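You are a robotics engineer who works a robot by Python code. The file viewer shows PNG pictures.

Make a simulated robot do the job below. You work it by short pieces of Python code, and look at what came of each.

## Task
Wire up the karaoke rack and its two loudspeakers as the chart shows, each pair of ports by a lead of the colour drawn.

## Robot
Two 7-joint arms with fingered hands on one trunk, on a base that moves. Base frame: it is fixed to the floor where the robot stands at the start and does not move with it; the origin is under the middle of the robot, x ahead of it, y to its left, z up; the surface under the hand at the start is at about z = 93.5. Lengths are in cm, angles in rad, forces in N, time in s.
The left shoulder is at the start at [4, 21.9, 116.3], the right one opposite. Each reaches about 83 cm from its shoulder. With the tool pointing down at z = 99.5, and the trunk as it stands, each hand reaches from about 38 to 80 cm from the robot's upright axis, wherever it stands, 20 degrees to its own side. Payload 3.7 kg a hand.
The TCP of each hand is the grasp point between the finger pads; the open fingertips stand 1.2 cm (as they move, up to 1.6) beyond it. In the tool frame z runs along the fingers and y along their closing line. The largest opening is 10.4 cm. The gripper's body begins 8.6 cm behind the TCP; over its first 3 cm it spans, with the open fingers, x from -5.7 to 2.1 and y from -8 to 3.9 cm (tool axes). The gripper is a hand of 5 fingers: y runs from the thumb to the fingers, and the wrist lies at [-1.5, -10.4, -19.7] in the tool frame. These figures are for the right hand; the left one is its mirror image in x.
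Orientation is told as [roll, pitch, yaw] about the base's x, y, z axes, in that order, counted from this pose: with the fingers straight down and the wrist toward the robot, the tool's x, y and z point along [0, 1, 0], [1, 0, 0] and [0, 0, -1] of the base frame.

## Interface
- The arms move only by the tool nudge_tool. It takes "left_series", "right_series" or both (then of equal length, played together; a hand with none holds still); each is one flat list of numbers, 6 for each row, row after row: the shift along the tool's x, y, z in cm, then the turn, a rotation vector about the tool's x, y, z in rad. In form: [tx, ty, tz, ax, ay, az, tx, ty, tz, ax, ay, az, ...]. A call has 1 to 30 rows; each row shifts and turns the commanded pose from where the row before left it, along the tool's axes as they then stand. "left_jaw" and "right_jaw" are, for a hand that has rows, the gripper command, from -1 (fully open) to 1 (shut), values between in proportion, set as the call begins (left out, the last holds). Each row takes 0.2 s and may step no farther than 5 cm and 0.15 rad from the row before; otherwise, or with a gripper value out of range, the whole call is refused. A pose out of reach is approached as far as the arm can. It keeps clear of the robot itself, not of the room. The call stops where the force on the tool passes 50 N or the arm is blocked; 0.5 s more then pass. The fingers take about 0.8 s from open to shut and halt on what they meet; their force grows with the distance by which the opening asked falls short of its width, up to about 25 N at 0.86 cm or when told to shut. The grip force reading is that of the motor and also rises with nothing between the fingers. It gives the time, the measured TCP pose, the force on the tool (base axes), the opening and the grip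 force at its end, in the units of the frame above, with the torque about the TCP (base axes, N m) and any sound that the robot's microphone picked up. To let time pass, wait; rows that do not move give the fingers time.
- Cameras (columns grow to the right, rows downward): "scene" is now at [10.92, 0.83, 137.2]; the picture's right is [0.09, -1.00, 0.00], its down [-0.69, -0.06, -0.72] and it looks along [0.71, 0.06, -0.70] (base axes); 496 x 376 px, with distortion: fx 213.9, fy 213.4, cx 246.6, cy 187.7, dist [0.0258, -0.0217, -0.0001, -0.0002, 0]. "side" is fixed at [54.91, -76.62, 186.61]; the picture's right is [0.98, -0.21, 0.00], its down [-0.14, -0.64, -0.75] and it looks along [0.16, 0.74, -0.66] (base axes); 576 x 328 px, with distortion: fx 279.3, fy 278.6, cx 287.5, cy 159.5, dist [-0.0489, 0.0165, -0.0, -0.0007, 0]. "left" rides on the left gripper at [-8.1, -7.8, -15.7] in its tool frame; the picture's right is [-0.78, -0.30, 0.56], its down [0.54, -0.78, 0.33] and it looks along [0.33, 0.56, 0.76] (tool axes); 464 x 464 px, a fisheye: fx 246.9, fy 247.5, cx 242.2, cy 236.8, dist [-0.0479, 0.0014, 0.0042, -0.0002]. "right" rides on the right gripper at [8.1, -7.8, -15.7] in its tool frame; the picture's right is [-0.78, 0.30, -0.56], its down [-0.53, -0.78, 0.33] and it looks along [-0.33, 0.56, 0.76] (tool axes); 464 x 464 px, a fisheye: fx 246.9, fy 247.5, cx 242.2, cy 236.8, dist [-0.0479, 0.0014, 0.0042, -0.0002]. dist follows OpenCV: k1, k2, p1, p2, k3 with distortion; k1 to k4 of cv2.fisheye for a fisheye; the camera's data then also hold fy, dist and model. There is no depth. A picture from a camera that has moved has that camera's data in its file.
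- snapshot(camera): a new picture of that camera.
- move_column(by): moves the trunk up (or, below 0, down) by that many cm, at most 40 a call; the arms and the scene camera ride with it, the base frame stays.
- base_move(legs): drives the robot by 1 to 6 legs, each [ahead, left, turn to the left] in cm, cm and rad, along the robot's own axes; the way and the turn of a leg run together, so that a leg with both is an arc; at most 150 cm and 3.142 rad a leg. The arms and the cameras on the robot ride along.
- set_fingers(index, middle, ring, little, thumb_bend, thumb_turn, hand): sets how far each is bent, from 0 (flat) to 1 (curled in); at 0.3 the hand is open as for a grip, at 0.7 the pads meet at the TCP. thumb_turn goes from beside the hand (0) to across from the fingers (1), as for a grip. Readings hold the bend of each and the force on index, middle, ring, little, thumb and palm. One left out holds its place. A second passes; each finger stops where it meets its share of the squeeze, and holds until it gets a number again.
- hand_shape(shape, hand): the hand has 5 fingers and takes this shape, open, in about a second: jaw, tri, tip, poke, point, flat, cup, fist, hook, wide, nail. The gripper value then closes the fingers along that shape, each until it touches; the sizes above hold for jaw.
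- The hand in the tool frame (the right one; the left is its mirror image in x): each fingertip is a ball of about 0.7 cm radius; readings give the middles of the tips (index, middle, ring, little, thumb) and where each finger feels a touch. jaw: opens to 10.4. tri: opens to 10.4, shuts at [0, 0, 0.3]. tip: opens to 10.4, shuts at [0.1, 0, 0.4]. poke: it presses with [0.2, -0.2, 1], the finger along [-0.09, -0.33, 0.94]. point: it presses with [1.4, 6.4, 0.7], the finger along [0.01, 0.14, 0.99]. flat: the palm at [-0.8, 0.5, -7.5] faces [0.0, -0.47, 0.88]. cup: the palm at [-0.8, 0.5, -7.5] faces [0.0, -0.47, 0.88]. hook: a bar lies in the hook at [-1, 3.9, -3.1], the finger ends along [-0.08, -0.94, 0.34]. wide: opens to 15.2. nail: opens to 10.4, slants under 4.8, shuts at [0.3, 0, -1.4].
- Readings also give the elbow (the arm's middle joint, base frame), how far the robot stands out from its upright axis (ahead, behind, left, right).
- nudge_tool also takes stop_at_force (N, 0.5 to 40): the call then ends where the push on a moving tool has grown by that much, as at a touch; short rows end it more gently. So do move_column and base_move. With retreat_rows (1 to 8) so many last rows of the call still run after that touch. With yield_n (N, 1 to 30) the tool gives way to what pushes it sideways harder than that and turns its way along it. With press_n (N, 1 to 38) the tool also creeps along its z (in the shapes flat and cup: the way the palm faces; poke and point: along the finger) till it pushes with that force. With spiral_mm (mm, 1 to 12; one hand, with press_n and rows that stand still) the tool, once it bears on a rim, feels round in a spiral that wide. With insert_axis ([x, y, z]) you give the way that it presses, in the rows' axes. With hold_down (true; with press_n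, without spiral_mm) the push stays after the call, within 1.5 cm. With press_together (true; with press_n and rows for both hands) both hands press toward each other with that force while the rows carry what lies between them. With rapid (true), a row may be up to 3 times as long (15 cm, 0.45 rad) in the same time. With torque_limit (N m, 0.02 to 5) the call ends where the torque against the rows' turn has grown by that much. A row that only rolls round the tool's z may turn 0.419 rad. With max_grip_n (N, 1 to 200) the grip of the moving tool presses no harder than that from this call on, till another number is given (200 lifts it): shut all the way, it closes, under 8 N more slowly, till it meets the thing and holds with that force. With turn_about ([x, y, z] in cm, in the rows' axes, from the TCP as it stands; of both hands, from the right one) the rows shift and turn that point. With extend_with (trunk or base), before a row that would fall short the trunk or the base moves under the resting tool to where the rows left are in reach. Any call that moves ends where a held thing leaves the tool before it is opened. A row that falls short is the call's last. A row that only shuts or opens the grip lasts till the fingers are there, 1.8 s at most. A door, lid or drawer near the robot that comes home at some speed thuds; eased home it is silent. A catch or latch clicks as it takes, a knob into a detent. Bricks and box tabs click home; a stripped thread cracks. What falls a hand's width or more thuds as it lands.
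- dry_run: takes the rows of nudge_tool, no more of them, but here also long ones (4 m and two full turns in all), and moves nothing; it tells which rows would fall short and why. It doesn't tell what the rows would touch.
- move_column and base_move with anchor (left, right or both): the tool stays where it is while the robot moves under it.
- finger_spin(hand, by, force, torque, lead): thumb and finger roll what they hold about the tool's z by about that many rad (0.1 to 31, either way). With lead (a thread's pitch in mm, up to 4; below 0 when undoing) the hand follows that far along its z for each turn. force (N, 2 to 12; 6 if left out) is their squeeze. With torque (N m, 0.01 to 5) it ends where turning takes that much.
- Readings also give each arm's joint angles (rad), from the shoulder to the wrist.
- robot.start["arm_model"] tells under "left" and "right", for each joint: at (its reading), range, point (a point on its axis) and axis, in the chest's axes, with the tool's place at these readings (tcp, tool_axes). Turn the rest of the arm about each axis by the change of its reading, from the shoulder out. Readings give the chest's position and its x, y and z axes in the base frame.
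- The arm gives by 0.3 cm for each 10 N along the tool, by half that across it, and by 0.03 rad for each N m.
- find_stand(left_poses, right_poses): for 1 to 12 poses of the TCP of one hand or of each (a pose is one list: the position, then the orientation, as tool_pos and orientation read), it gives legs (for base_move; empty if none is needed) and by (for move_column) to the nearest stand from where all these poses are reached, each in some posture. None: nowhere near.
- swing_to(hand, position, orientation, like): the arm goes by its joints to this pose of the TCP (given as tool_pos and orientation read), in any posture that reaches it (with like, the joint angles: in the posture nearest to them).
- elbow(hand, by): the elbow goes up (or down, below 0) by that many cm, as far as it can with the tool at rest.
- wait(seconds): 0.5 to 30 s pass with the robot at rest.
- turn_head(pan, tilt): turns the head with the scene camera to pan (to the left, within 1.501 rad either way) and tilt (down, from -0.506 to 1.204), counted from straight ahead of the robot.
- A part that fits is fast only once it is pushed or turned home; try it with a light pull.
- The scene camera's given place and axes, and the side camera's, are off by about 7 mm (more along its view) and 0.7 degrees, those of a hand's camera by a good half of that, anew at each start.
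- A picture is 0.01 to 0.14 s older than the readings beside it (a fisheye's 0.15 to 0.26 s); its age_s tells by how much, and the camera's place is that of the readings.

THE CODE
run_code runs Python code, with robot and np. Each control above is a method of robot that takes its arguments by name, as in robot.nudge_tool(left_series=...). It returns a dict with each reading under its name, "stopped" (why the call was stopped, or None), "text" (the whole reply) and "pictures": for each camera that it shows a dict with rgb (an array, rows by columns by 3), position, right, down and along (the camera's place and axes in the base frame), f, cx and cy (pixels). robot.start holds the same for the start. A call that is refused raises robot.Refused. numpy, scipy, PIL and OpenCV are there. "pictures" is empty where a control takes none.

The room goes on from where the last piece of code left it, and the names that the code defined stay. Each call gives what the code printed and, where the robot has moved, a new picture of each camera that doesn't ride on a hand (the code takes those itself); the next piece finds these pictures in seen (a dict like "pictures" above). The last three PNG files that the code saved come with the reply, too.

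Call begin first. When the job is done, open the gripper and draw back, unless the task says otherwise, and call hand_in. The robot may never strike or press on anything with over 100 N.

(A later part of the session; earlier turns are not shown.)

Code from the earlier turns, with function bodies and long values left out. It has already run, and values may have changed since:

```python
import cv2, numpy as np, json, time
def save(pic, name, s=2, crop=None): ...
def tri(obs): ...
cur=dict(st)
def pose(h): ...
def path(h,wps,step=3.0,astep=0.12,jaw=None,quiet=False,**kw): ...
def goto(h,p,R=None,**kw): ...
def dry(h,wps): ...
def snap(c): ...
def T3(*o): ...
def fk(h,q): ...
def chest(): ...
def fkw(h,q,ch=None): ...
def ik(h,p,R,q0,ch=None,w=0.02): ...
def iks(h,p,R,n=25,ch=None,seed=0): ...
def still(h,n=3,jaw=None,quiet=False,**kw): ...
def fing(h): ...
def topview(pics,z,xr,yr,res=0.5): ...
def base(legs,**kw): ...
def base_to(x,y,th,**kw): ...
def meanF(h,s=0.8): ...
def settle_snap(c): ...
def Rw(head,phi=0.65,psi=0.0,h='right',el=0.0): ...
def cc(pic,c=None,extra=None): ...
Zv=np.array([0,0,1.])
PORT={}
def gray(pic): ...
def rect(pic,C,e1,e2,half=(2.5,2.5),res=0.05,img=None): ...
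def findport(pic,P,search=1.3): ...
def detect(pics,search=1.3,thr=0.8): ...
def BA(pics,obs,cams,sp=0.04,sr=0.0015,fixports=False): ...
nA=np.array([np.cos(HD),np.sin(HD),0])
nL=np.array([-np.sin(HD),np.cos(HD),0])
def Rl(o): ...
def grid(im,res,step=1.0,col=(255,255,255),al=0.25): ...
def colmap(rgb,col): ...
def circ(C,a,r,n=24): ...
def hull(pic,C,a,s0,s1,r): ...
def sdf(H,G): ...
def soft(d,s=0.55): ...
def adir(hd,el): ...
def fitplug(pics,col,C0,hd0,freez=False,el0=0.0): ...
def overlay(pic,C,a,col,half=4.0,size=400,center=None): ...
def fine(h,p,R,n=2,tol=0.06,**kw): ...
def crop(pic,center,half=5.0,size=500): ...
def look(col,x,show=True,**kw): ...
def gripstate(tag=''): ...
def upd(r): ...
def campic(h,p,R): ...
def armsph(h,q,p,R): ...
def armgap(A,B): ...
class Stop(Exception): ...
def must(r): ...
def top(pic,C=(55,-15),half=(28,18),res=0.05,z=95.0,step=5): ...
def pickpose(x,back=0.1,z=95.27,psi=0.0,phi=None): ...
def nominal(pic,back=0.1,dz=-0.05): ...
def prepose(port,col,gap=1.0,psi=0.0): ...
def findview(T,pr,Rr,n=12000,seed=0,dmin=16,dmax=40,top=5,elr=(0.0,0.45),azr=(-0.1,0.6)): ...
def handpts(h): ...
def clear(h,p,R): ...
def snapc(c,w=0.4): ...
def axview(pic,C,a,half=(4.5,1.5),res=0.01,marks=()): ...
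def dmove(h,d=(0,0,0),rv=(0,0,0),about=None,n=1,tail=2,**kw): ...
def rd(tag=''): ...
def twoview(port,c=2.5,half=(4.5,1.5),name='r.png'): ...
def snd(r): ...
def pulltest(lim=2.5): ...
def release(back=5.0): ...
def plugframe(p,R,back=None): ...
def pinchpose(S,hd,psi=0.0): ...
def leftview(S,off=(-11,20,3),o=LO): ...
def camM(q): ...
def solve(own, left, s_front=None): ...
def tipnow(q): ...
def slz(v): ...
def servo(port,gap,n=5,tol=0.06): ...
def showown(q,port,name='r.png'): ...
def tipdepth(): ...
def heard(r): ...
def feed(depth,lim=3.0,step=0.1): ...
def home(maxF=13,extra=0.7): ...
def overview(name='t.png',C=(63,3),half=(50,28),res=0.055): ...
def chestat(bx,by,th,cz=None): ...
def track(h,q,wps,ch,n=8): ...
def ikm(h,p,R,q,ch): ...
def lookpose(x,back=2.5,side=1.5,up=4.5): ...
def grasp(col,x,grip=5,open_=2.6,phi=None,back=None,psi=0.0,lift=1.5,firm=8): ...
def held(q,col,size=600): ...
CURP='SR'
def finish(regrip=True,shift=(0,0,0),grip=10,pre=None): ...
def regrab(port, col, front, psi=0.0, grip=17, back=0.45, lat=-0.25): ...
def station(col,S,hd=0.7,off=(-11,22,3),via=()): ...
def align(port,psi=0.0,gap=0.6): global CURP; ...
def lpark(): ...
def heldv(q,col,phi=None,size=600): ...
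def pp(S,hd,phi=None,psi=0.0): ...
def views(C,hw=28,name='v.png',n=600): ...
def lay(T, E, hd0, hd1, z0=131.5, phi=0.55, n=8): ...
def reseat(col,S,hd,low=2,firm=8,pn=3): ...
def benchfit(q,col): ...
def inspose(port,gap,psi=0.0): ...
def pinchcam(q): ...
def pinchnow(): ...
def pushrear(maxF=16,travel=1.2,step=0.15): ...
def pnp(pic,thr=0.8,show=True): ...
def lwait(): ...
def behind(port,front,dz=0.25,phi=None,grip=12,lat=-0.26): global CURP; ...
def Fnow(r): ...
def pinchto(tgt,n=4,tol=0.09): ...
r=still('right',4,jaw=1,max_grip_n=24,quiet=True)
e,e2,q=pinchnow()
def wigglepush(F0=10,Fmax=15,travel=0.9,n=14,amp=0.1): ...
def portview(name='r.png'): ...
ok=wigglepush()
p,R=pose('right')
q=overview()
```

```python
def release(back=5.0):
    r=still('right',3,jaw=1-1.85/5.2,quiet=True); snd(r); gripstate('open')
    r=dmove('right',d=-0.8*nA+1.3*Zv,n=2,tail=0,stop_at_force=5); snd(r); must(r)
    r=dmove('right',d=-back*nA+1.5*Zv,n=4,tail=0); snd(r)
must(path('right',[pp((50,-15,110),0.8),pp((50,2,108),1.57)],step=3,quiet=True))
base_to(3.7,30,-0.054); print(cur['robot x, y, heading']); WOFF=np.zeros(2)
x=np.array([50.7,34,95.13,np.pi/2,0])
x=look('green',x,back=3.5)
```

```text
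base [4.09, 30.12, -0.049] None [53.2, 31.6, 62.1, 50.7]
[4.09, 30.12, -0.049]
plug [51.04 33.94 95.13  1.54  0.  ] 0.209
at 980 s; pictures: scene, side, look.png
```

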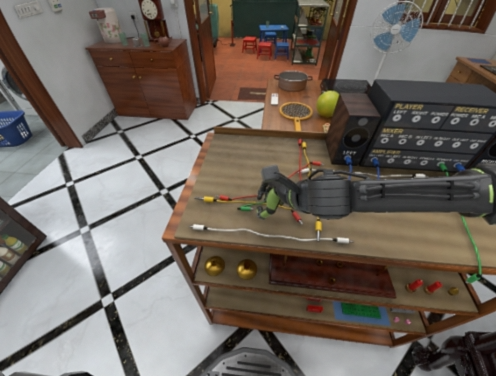

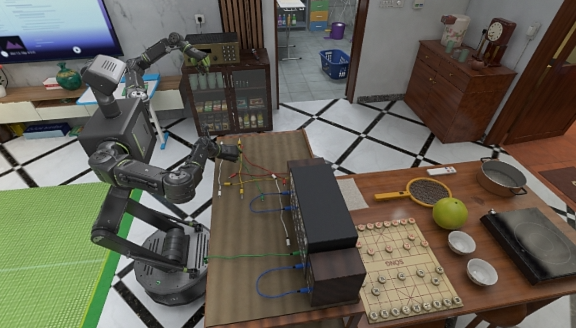

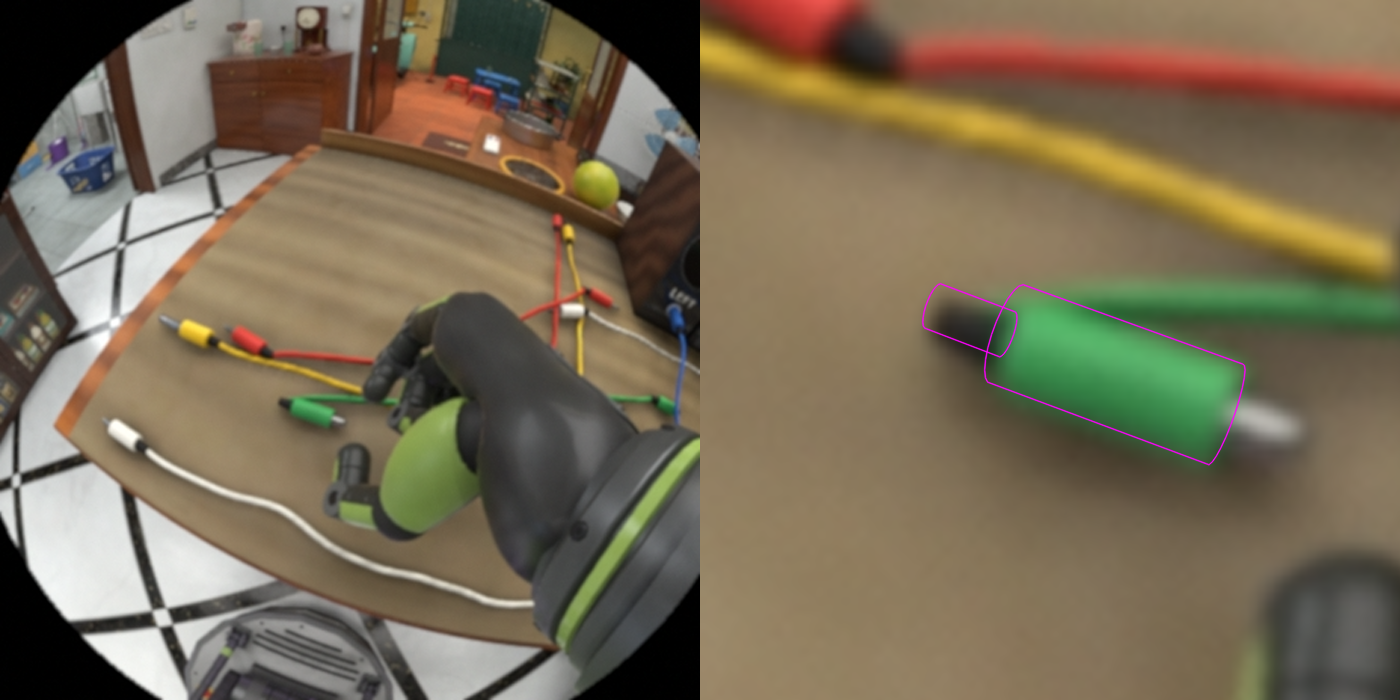

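```python
a1,a2=grasp('green',x,phi=0.2,back=0.3,open_=2.0,lift=0.8,firm=7)
piv=x[:3]+adir(x[3],0)*2.25; pin0=x[:3]-adir(x[3],0)*0.3
wps=[]
for hd in np.linspace(x[3],-0.35,9)[1:]:
    c=piv-adir(hd,0)*2.55; wps.append(pp((c[0],c[1],96.1),hd,0.2))
r=dry('right',wps); must(path('right',wps,step=1.0,astep=0.1,quiet=True))
r=goto('right',*pp((c[0],c[1],95.3),hd,0.2),step=0.2,stop_at_force=3,quiet=True); gripstate('down')
still('right',3,jaw=0.55,quiet=True)
must(goto('right',*pp((c[0],c[1],103),hd,0.3),step=1.5,quiet=True))
must(path('right',[pp((50,33,104),1.2),pp((50,33,104),2.4)],step=2,quiet=True))
x=np.array([*(piv-adir(hd,0)*2.25)[:2],95.13,hd+np.pi,0]); x=look('green',x)
```

```text
down [ 0.25 -0.03  0.02] None
press w 1.99 g 0.1 ff [0.1, 0.0, 0.0, 0.0, 0.0] idx [ 0.3   1.71 -1.28] th [ 0.17 -1.87 -1.5 ] touch [] z 93.82 F [0.33, -0.02, 1.4]
shut w 0.94 g 4.9 ff [0.1, 0.0, 0.0, 0.1, 5.2] idx [ 0.37  1.16 -1.34] th [ 0.28 -1.39 -1.46] touch [[0.53, -0.9, -1.18]] z 93.86 F [-0.01, -0.28, 1.65]
firm w 0.91 g 6.9 ff [0.1, 0.1, 0.0, 0.1, 6.6] idx [ 0.37  1.16 -1.34] th [ 0.28 -1.39 -1.46] touch [[0.49, -0.67, -1.22]] z 93.86 F [0.38, 0.12, 2.06]
lifted w 0.71 g 7.2 ff [4.9, 0.1, 0.0, 0.0, 5.7] idx [ 0.45  0.87 -1.35] th [ 0.3  -1.33 -1.5 ] touch [[0.02, 0.36, -0.92], [-0.15, -0.9, -0.71]] z 94.46 F [0.11, 0.39, -0.29]
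right hand would fall short: row 7, 8 (row 7: joint 6, 7 at its end (1 is at the shoulder); short by 0.3 cm and 0.122 rad; no clear posture reaches the last pose from here; it does with the base 10.0 cm ahead and 0.0 to the left; it does with the tool turned by [0.244, -0.087, 0.052] rad about the base axes; with extend_with the robot looks for a place from which the rows are in reach)
right fingertips at the last pose, as now bent (base frame): [[48.5, 36.2, 96.2], [46.9, 38.0, 100.4], [45.4, 38.8, 100.7], [44.2, 39.2, 100.9], [49.2, 38.3, 96.3]]
down w 0.68 g 6.8 ff [6.0, 0.0, 0.0, 0.0, 5.9] idx [ 0.45  0.87 -1.35] th [ 0.3  -1.33 -1.5 ] touch [[-0.01, 0.36, -0.86], [-0.07, -0.78, -0.77]] z 94.35 F [0.11, 0.39, -0.29]
plug [49.39 38.54 95.13  0.57 -0.  ] 0.33
at 1010 s; pictures: scene, side, look.png
```

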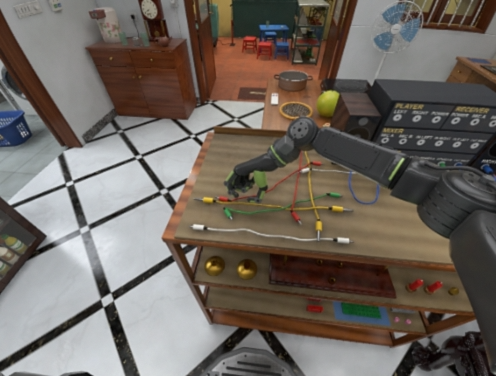

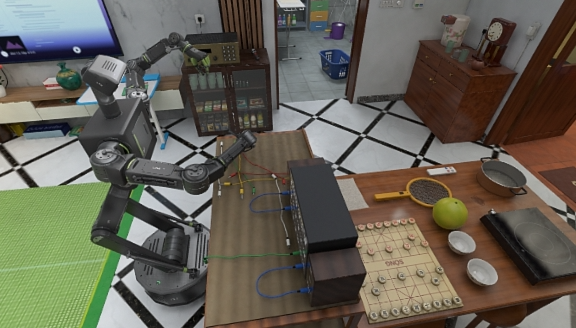

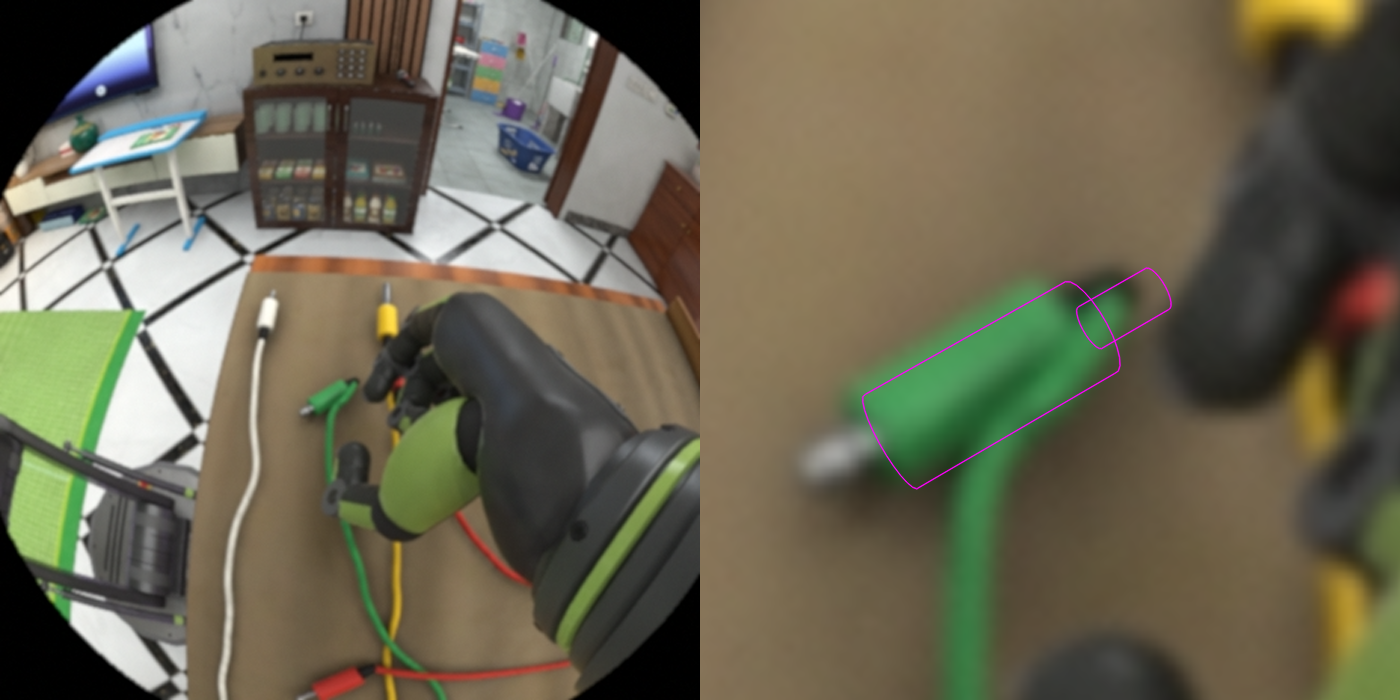

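```python
must(path('right',[pp((50,25,108),1.8),pp((48,-12,112),1.3)],step=3,quiet=True))
upd(robot.turn_head(pan=-0.1,tilt=0.8)); q=overview(C=(60,20),half=(35,25),res=0.05)
```

```text
at 1017 s; pictures: scene, side, t.png
```

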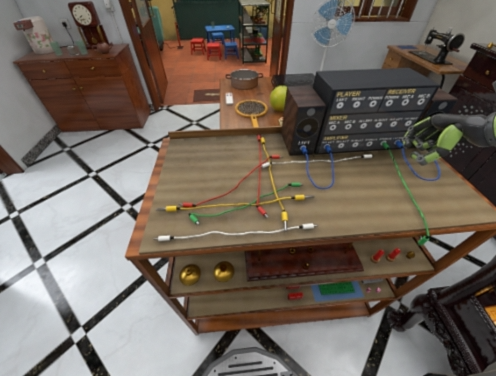

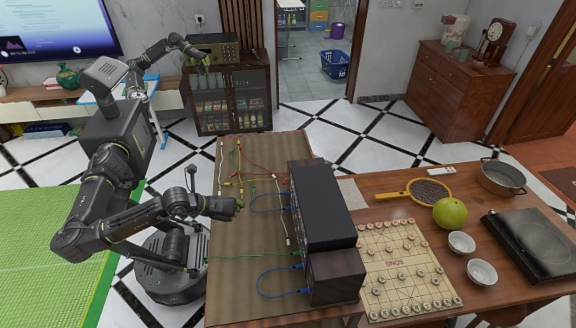

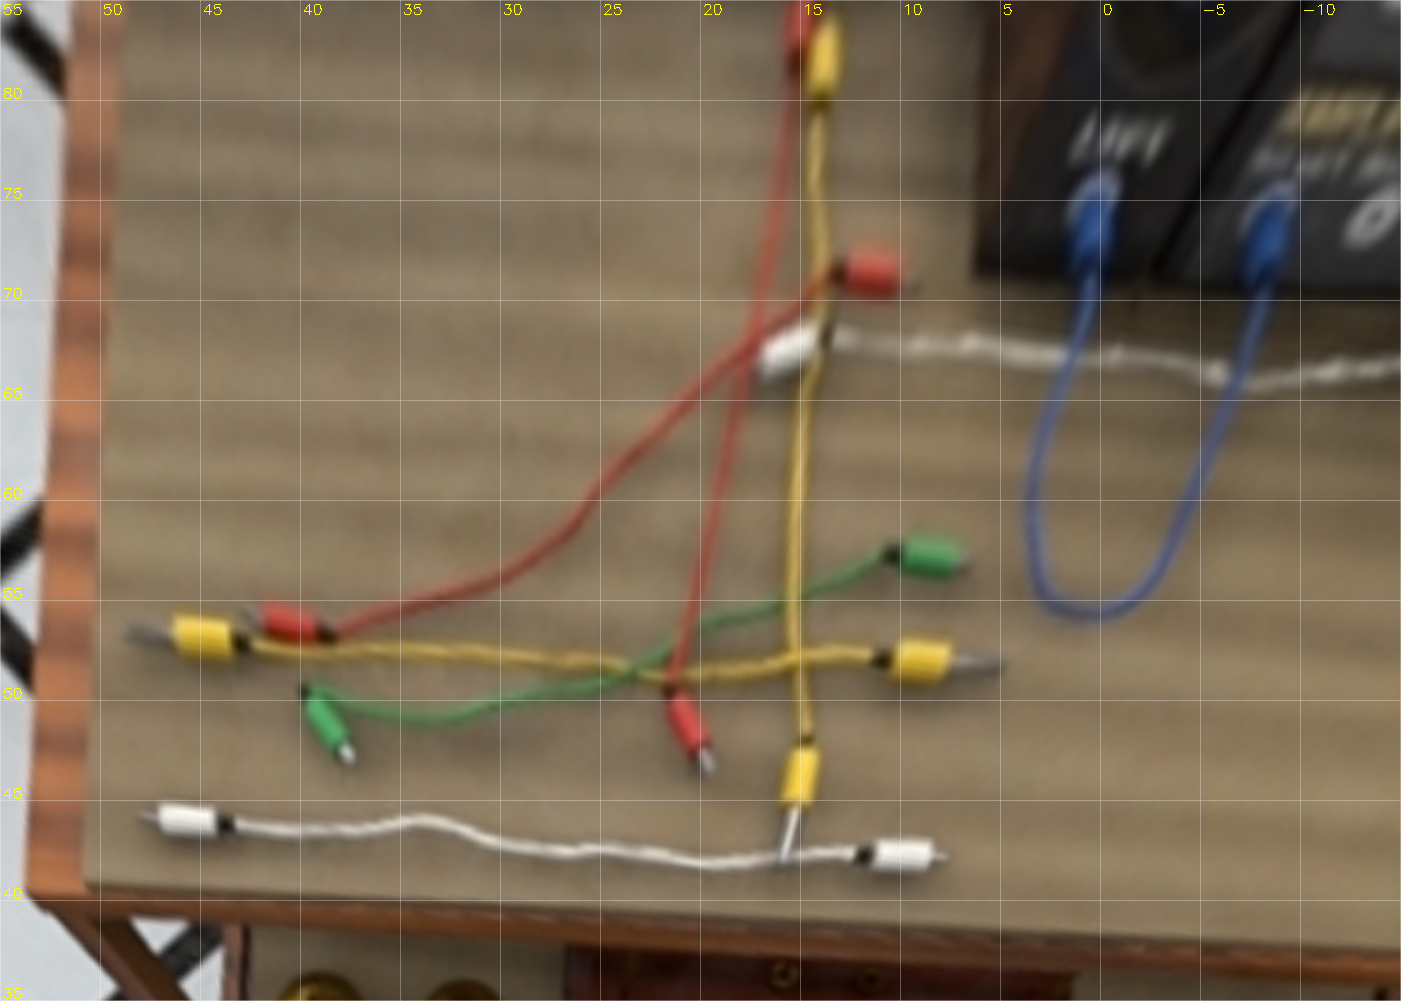

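```python
must(path('right',[pp((48,22,106),1.57,0.2)],step=3,quiet=True,jaw=0.97))
base_to(3.7,38,-0.054); print(cur['robot x, y, heading'])
must(path('right',[pp((47.0,35.2,98),1.57,0.2)],step=1.5,quiet=True))
r=goto('right',*pp((47.0,35.2,95.45),1.57,0.2),step=0.3,stop_at_force=3,quiet=True); print(r['stopped'],pose('right')[0])
r=goto('right',*pp((47.5,40.3,95.45),1.57,0.2),step=0.5,stop_at_force=3,quiet=True); print(r['stopped'])
must(path('right',[pp((47.5,39.5,99),1.57,0.2),pp((50,37,103),2.4)],step=1.5,quiet=True))
x=look('green',np.array([48.5,40.8,95.13,2.8,0]))
```

```text
base [3.47, 38.13, -0.053] None [49.6, 31.9, 62.1, 46.7]
[3.47, 38.13, -0.053]
None [47.02 35.28 94.08]
None
plug [48.53 41.9  95.13  3.44  0.  ] 0.248
at 1034 s; pictures: scene, side, look.png
```

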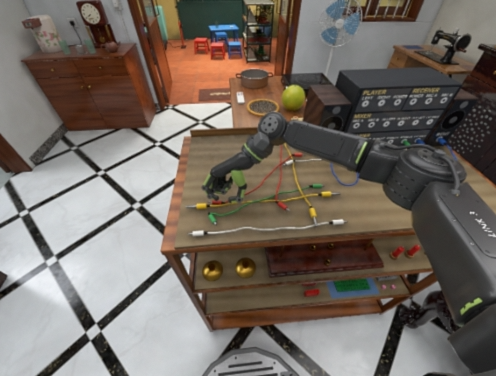

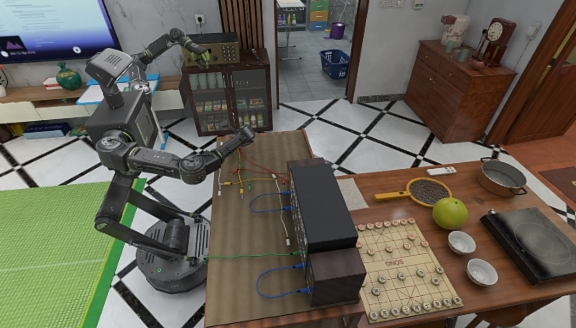

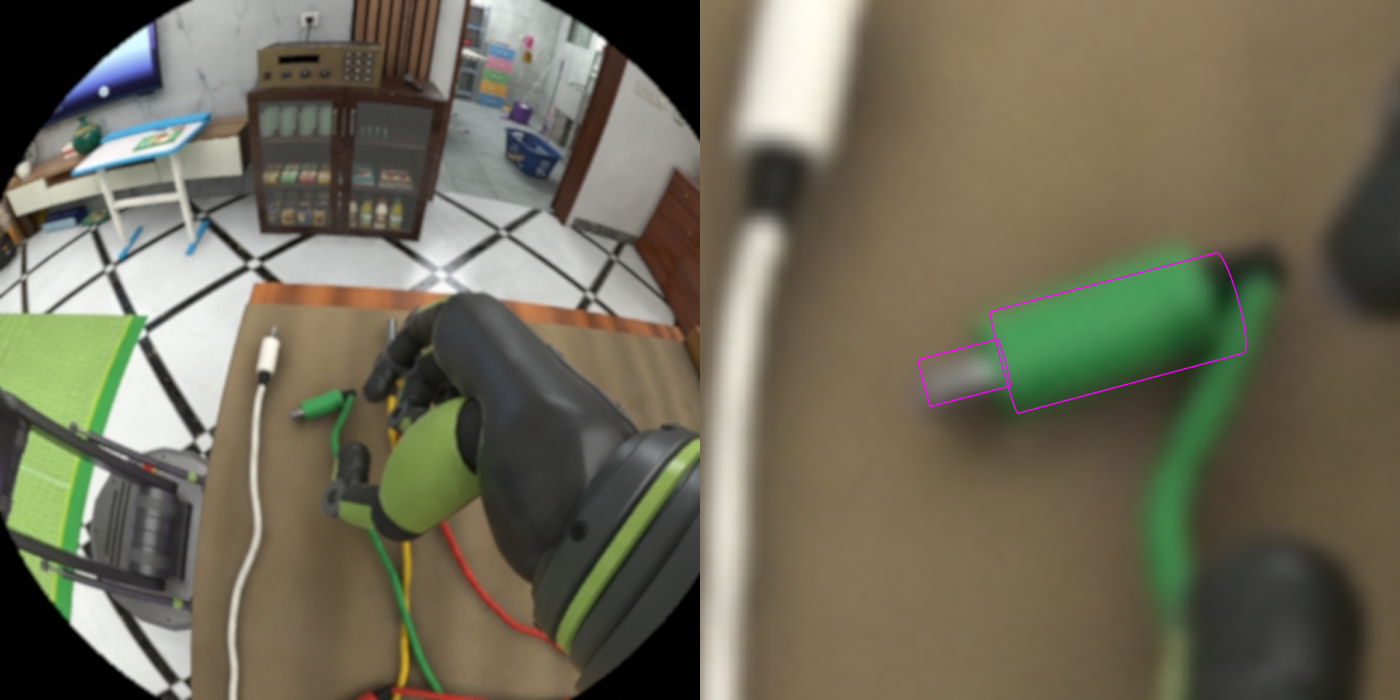

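```python
base_to(3.5,43,-0.054)
x=np.array([48.35,41.95,95.13,3.3,0])
r=dry('right',[pickpose(x,back=-0.3,z=98,phi=0.2),pickpose(x,back=-0.3,phi=0.2)])
if 'every row' in r['text']:
    a1,a2=grasp('green',x,phi=0.2,back=-0.3,open_=2.0,lift=0.8,firm=7)
    save(np.hstack([heldv(a1,'green',0.2),heldv(a2,'green',0.2)]),'r.png',1)
```

```text
base [3.61, 43.42, -0.059] None [60.2, 31.8, 62.2, 38.3]
every row is in reach
right fingertips at the last pose, as now bent (base frame): [[47.7, 43.5, 95.2], [49.9, 41.6, 98.2], [51.6, 41.5, 98.7], [52.8, 41.6, 99.2], [48.3, 39.7, 95.3]]
down [ 0.01 -0.08  0.24] None
press w 2.01 g 0.1 ff [0.0, 0.0, 0.0, 0.0, 0.0] idx [ 0.27  1.71 -1.38] th [ 0.25 -1.85 -1.51] touch [] z 93.71 F [0.21, -0.04, 0.35]
shut w 0.81 g 4.9 ff [4.8, 0.1, 0.1, 0.0, 4.5] idx [ 0.4   0.95 -1.41] th [ 0.31 -1.34 -1.41] touch [[0.23, 0.48, -1.29], [0.55, -0.74, -1.23]] z 93.73 F [0.2, -0.17, 1.85]
firm w 0.68 g 7.3 ff [7.4, 0.1, 0.1, 0.0, 6.4] idx [ 0.3   0.94 -1.4 ] th [ 0.15 -1.3  -1.41] touch [[0.18, 0.52, -1.33], [0.6, -0.79, -1.16]] z 93.75 F [0.42, 0.06, 2.83]
lifted w 0.68 g 2.7 ff [3.4, 0.0, 0.0, 0.0, 3.4] idx [ 0.37  1.04 -1.34] th [ 0.33 -1.32 -1.48] touch [[0.2, 0.49, -1.31], [0.47, -0.85, -1.26]] z 94.43 F [0.13, 0.23, -0.17]
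at 1045 s; pictures: scene, side, r.png
```

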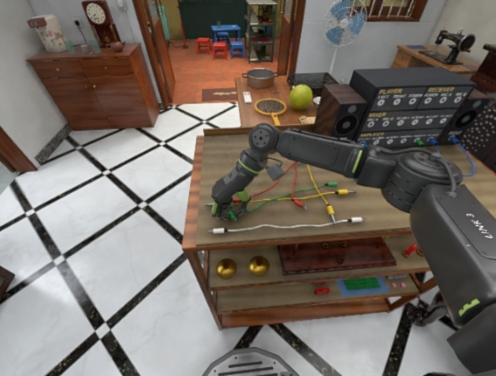

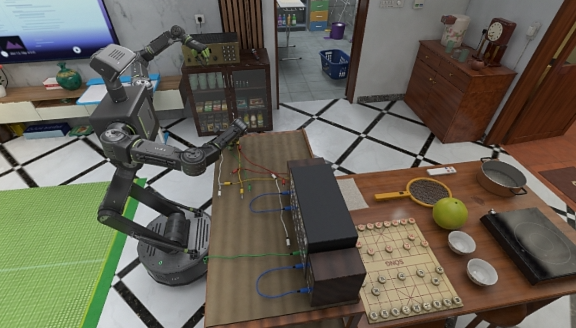

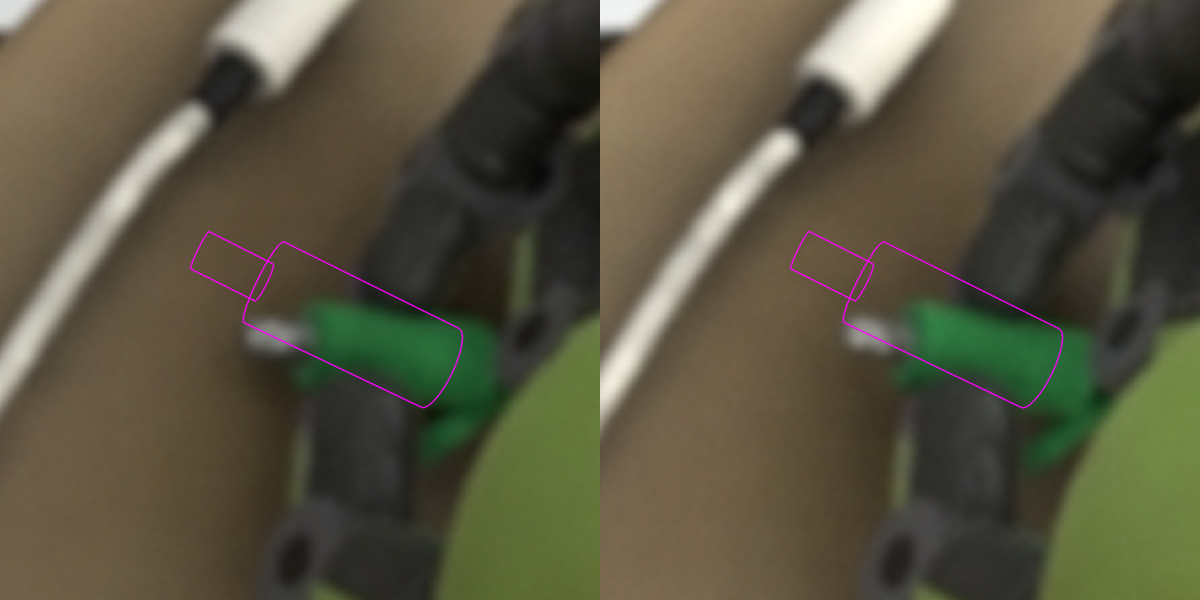

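```python
wps=[]
for hd in np.linspace(3.3,1.4,9)[1:]:
    c=np.array([49.6,42.3,0])+(np.array([48.9,41.5,0])-np.array([49.6,42.3,0]))*(3.3-hd)/1.9+adir(hd+0.3,0)*2.55; wps.append(pp((c[0],c[1],96.6),hd,0.2))
r=dry('right',wps); must(path('right',wps,step=1.0,astep=0.1,quiet=True))
r=goto('right',*pp((c[0],c[1],95.25),hd,0.2),step=0.2,stop_at_force=3,quiet=True); gripstate('down')
still('right',3,jaw=0.62,quiet=True)
must(goto('right',*pp((c[0],c[1]-0.5,99),hd,0.3),step=1.0,quiet=True))
x=look('green',np.array([c[0],c[1]-0.3,95.13,hd+0.3,0]))
```

```text
every row is in reach
right fingertips at the last pose, as now bent (base frame): [[49.6, 43.9, 96.5], [48.0, 42.1, 100.4], [47.4, 40.5, 100.7], [47.1, 39.2, 101.0], [47.3, 44.2, 96.7]]
down w 0.62 g 4.8 ff [3.9, 0.0, 0.0, 0.1, 4.8] idx [ 0.46  1.02 -1.33] th [ 0.27 -1.29 -1.52] touch [[0.24, 0.52, -1.29], [0.56, -0.77, -1.27]] z 94.25 F [0.13, 0.23, -0.17]
plug [48.22 44.26 95.13  1.54  0.  ] 0.091
at 1057 s; pictures: scene, side, look.png
```

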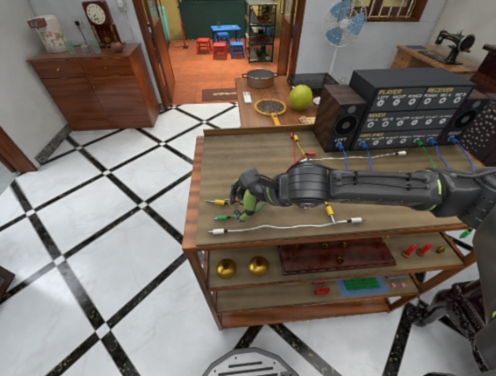

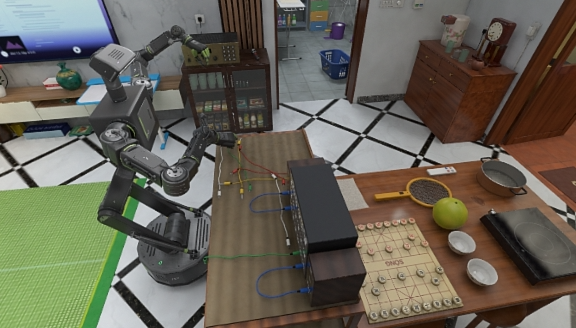

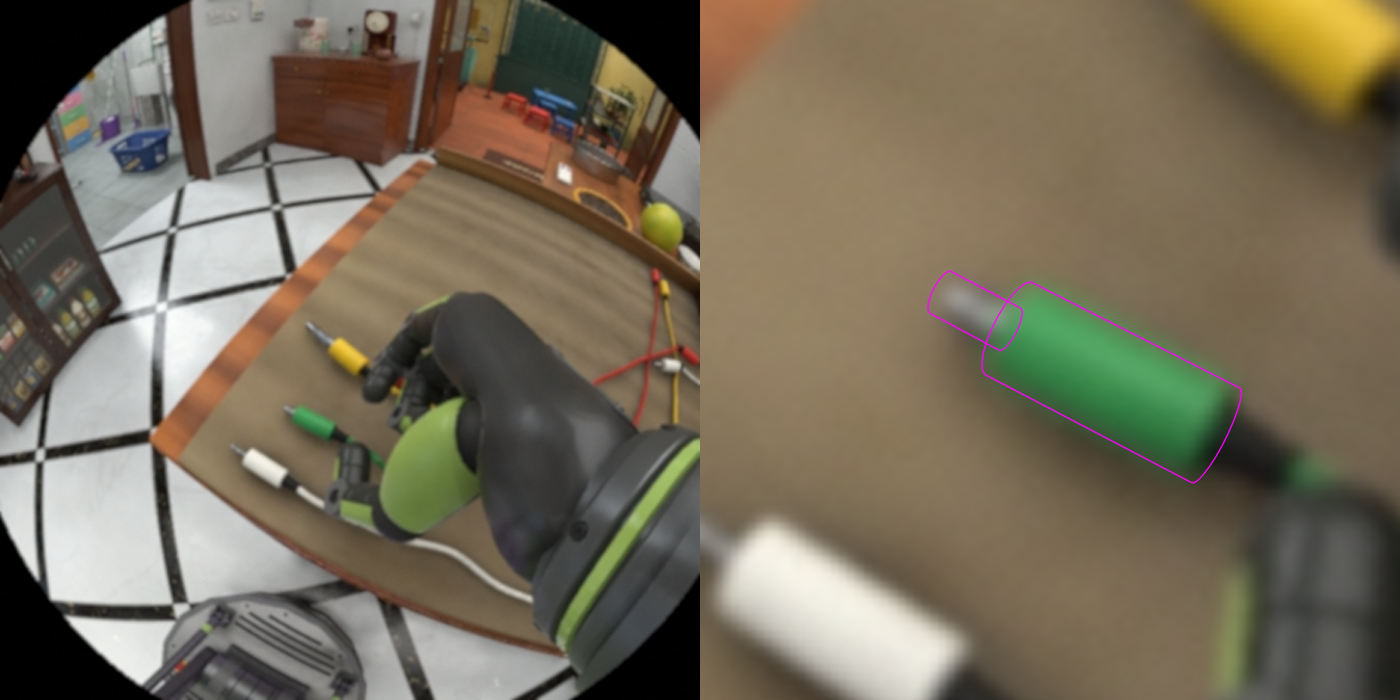

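```python
a1,a2=grasp('green',x,phi=0.28,back=0.5,open_=2.0)
save(np.hstack([heldv(a1,'green',0.28),heldv(a2,'green',0.28)]),'r.png',0.6)
if cur['right_finger_force']>5:
    r=path('right',[pp((49,44,104),1.57,0.3),pp((51,42,120),1.57,0.5)],step=1.0,astep=0.06,quiet=True,stop_at_force=3); print(r['stopped']); still('right',3,quiet=True); gripstate()
    upd(robot.turn_head(pan=-0.2,tilt=0.75)); _=views((53,28,105))
```

```text
down [-0.03  0.04  0.27] stopped in row 7 (right hand): the force on the tool changed by as much as was asked; the commanded pose now lies on the row's line, as far along as the tool got
press w 2.02 g 0.1 ff [0.0, 0.0, 0.1, 0.0, 2.2] idx [ 0.31  1.82 -1.32] th [ 0.3  -1.73 -1.44] touch [[0.09, -3.93, -1.24]] z 94.05 F [0.17, -0.39, 0.95]
shut w 0.5 g 4.6 ff [4.9, 0.0, 0.0, 0.1, 5.1] idx [ 0.37  0.81 -1.28] th [ 0.27 -1.34 -1.52] touch [[0.03, 0.27, -0.86], [0.19, -0.79, -1.14]] z 94.06 F [0.35, -0.13, 2.24]
firm w 0.46 g 8.2 ff [7.9, 0.1, 0.0, 0.1, 8.5] idx [ 0.37  0.81 -1.28] th [ 0.27 -1.34 -1.52] touch [[0.12, 0.29, -0.88], [0.1, -0.89, -0.92]] z 94.07 F [0.1, 0.07, 1.0]
lifted w 0.46 g 8.1 ff [8.0, 0.1, 0.0, 0.0, 7.8] idx [ 0.37  0.81 -1.28] th [ 0.27 -1.34 -1.52] touch [[0.07, 0.28, -0.96], [0.09, -0.76, -0.96]] z 95.48 F [0.32, -0.41, 0.2]
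None
 w 0.45 g 8.4 ff [8.1, 0.0, 0.1, 0.0, 7.6] idx [ 0.5   0.79 -1.33] th [ 0.27 -1.34 -1.52] touch [[0.35, 0.39, -0.87], [0.42, -0.86, -0.94]] z 118.52 F [0.03, -0.16, -0.3]
at 1080 s; pictures: scene, side, r.png, v.png
```

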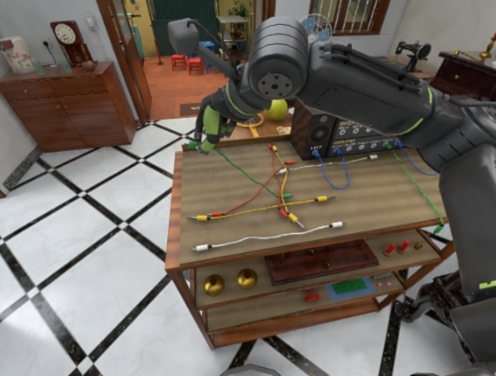

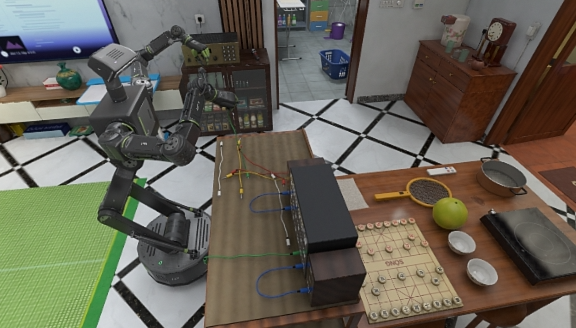

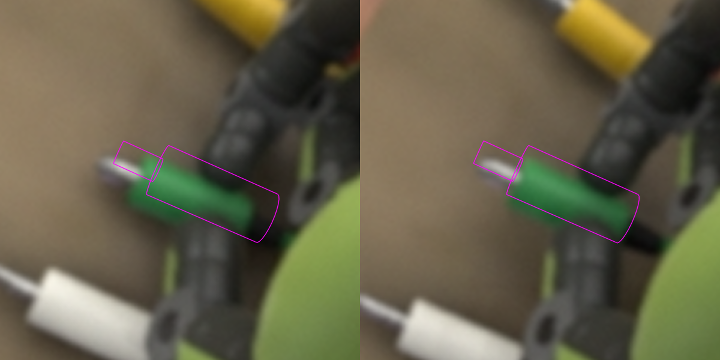

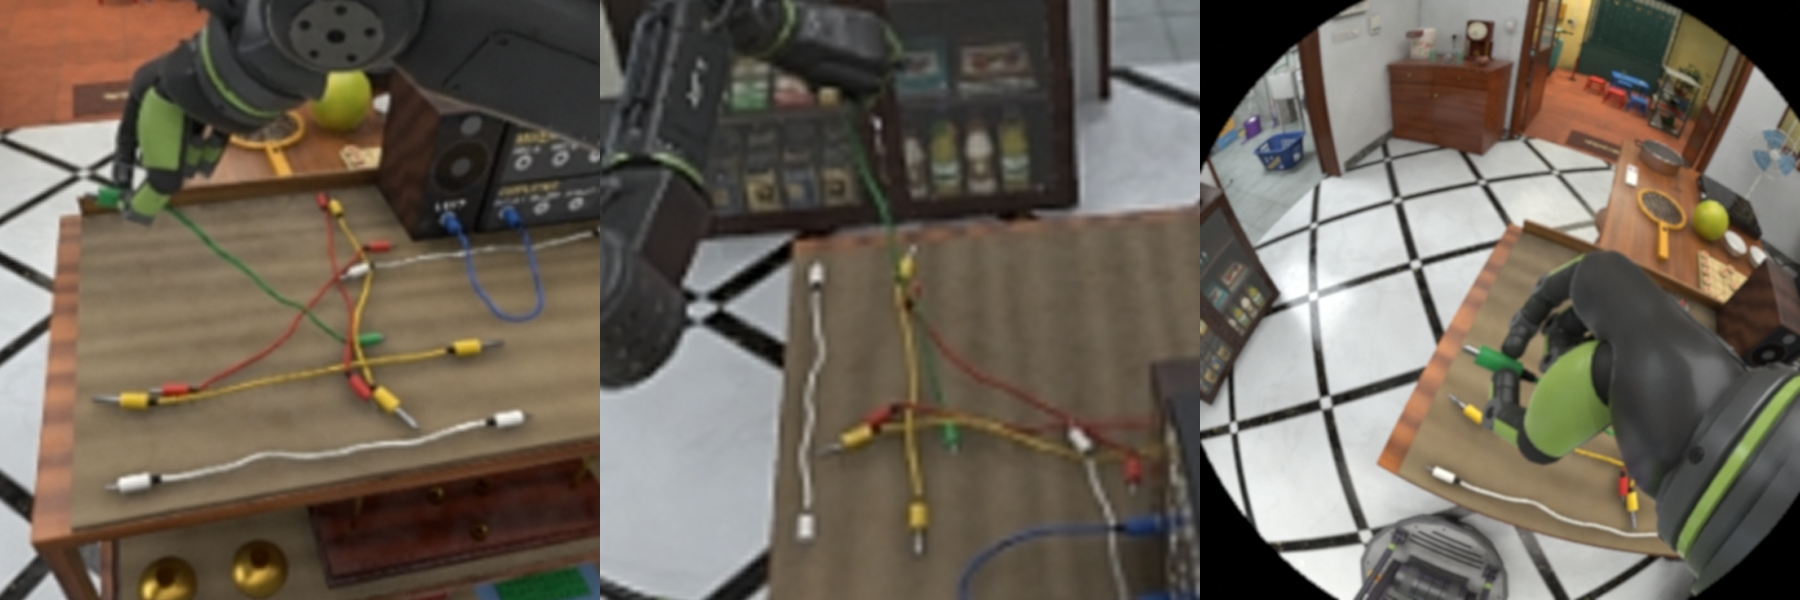

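```python
r=path('right',[pp((53,35,126),1.57,0.55),pp((54,29,131),1.5,0.55)],step=0.8,astep=0.06,quiet=True,stop_at_force=3); print(r['stopped']); still('right',3,quiet=True); gripstate()
_=views((53,24,107))
```

```text
None
 w 0.38 g 8.0 ff [7.8, 0.0, 0.1, 0.0, 7.1] idx [ 0.46  0.77 -1.3 ] th [ 0.39 -1.23 -1.36] touch [[0.26, 0.25, -0.9], [0.25, -0.82, -1.01]] z 129.63 F [-0.04, 0.12, -0.03]
at 1089 s; pictures: scene, side, v.png
```

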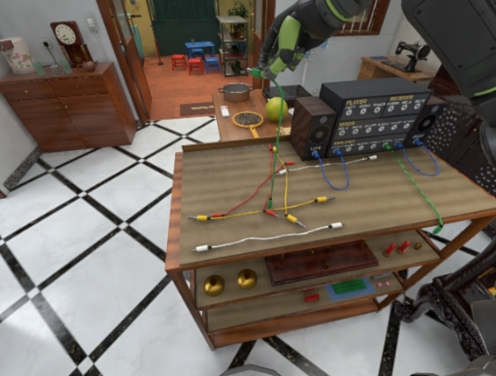

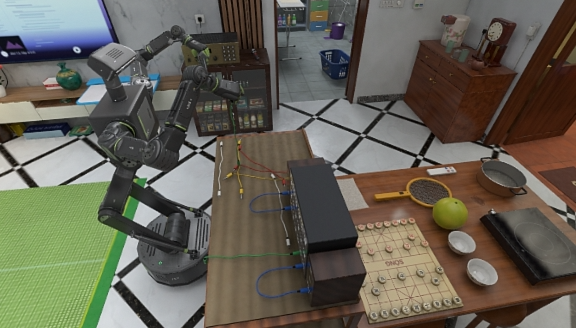

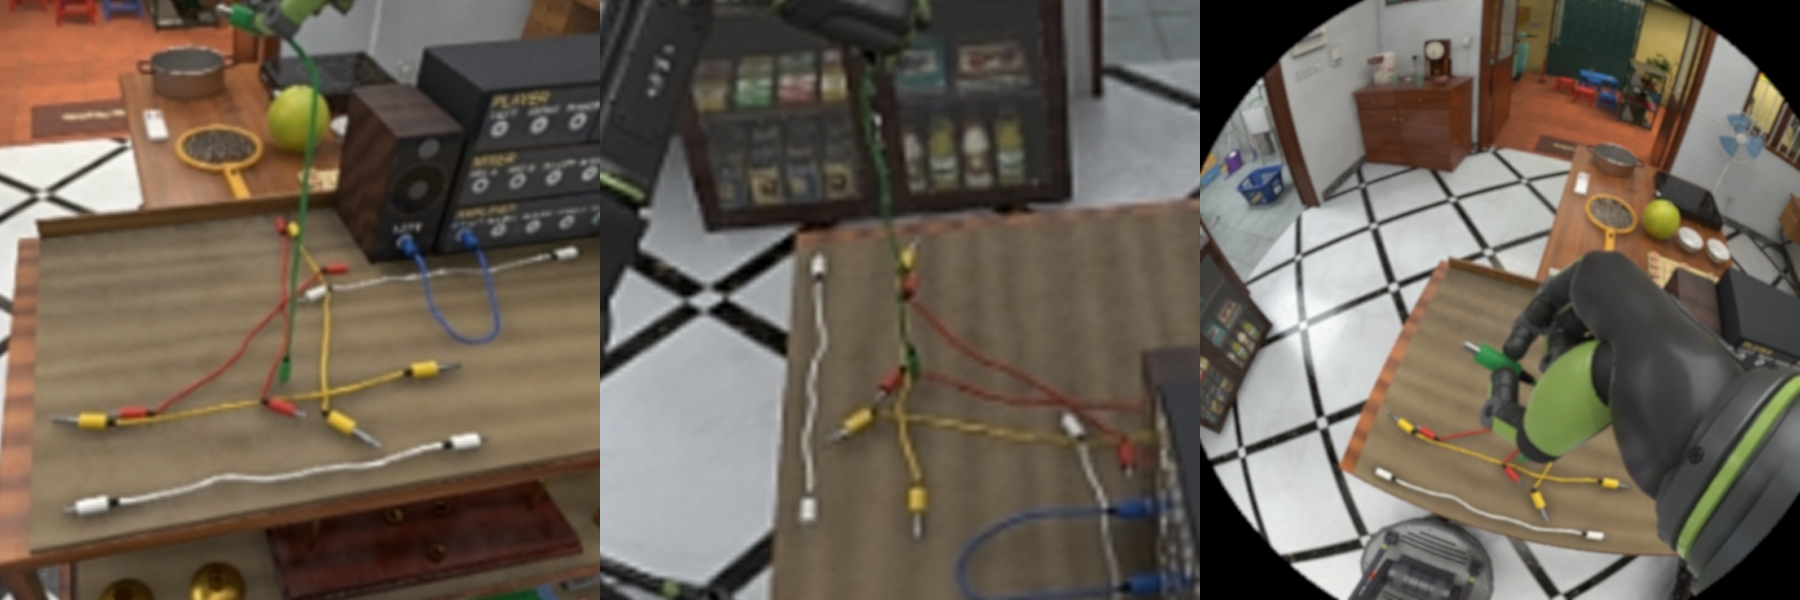

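```python
must(path('right',[pp((49,32,134),1.1)],step=1.0,astep=0.07,quiet=True))
base_to(3.7,14,-0.054); print(cur['robot x, y, heading']); gripstate()
w0=[pp((52,9,134),0.3),pp((52,9,129.5),0.0)]
w=lay((52,9),(57,-24,99),0.0,-0.3,z0=129)
r=dry('right',w0+w)
must(path('right',w0[:1],step=1.2,astep=0.08,quiet=True)); upd(robot.turn_head(pan=-0.1,tilt=0.8))
s,d,r_=views((50,5,108))
```

```text
base [3.72, 13.69, -0.059] None [50.5, 31.7, 61.8, 47.0]
[3.72, 13.69, -0.059]
 w 0.38 g 8.4 ff [8.4, 0.0, 0.0, 0.0, 7.9] idx [ 0.46  0.77 -1.3 ] th [ 0.25 -1.35 -1.51] touch [[0.18, 0.3, -0.86], [0.19, -0.73, -1.03]] z 132.65 F [-0.04, 0.12, -0.03]
every row is in reach
right fingertips at the last pose, as now bent (base frame): [[57.1, -24.7, 99.0], [54.1, -22.8, 102.2], [52.4, -22.0, 101.9], [51.2, -21.5, 101.8], [57.5, -22.7, 99.1]]
at 1099 s; pictures: scene, side, v.png
```

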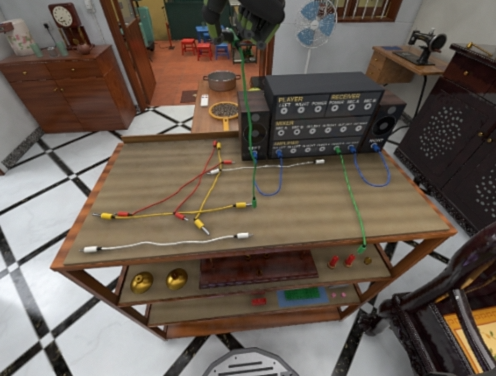

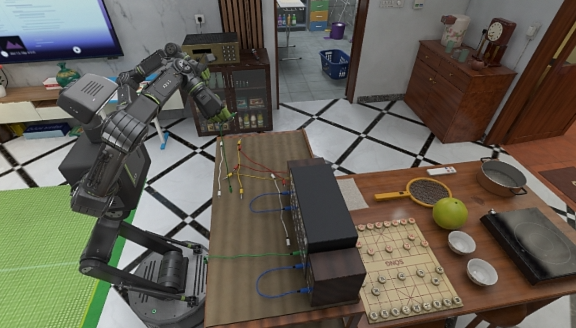

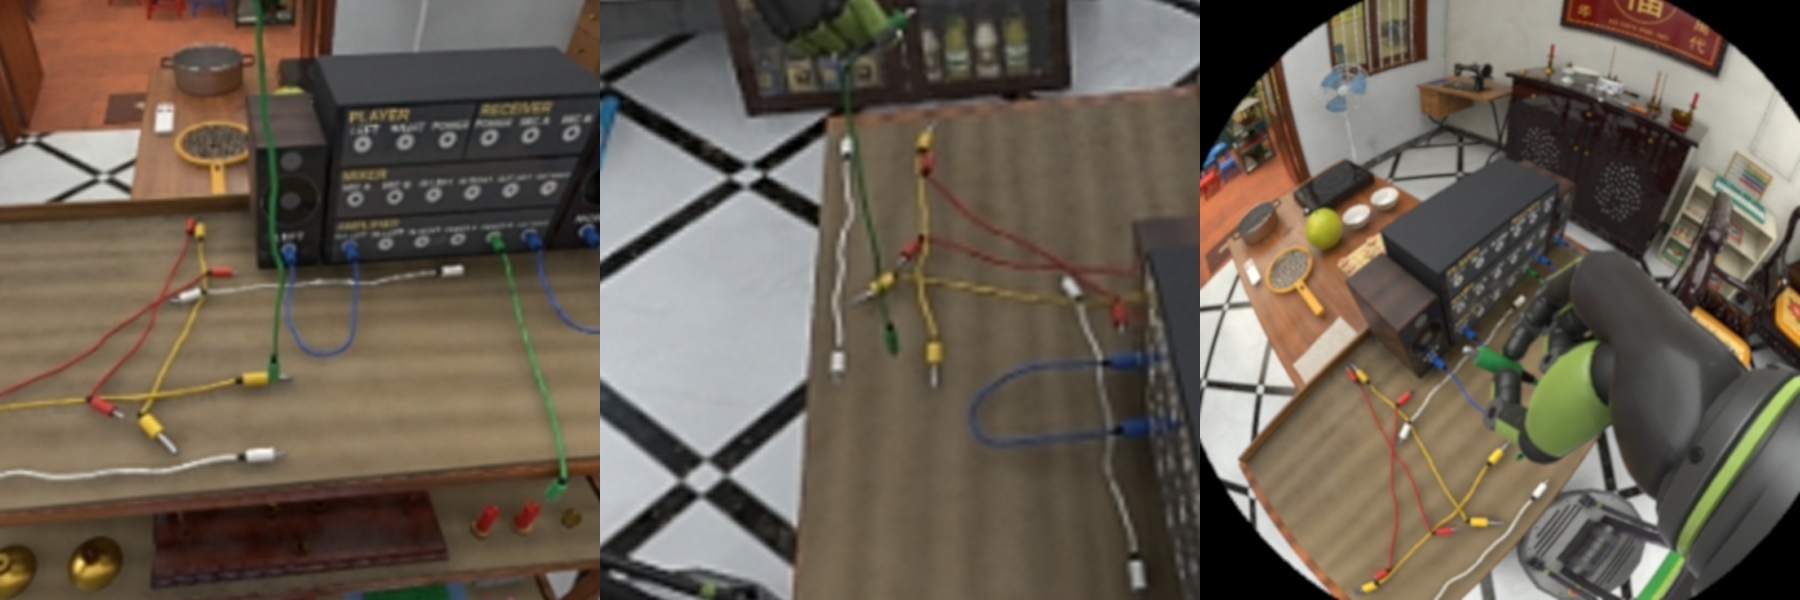

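```python
P,res=tri([(s,254,201),(d,229.5,180)]); print(P,res)
zt=134-(P[2]-2.2-94.5); print('touchdown pinch z',zt); zt=float(np.clip(zt,127.5,131))
w=lay((52,13),(59,-19.5,98.5),0.0,-0.3,z0=zt-1.0)
must(path('right',[pp((52,13,132),0.1),pp((52,13,zt-0.5),0.0)]+w,step=1.0,astep=0.08,quiet=True)); still('right',2,quiet=True); gripstate()
_=views((52,-5,97))
```

```text
[ 47.14   7.46 103.6 ] [1.54, 1.54]
touchdown pinch z 127.10074720323355
 w 0.35 g 8.4 ff [6.6, 0.0, 0.1, 0.0, 7.1] idx [ 0.46  0.77 -1.3 ] th [ 0.35 -1.31 -1.52] touch [[0.01, 0.31, -0.74], [0.15, -0.83, -0.87]] z 96.99 F [0.0, -0.12, -0.27]
at 1115 s; pictures: scene, side, v.png
```

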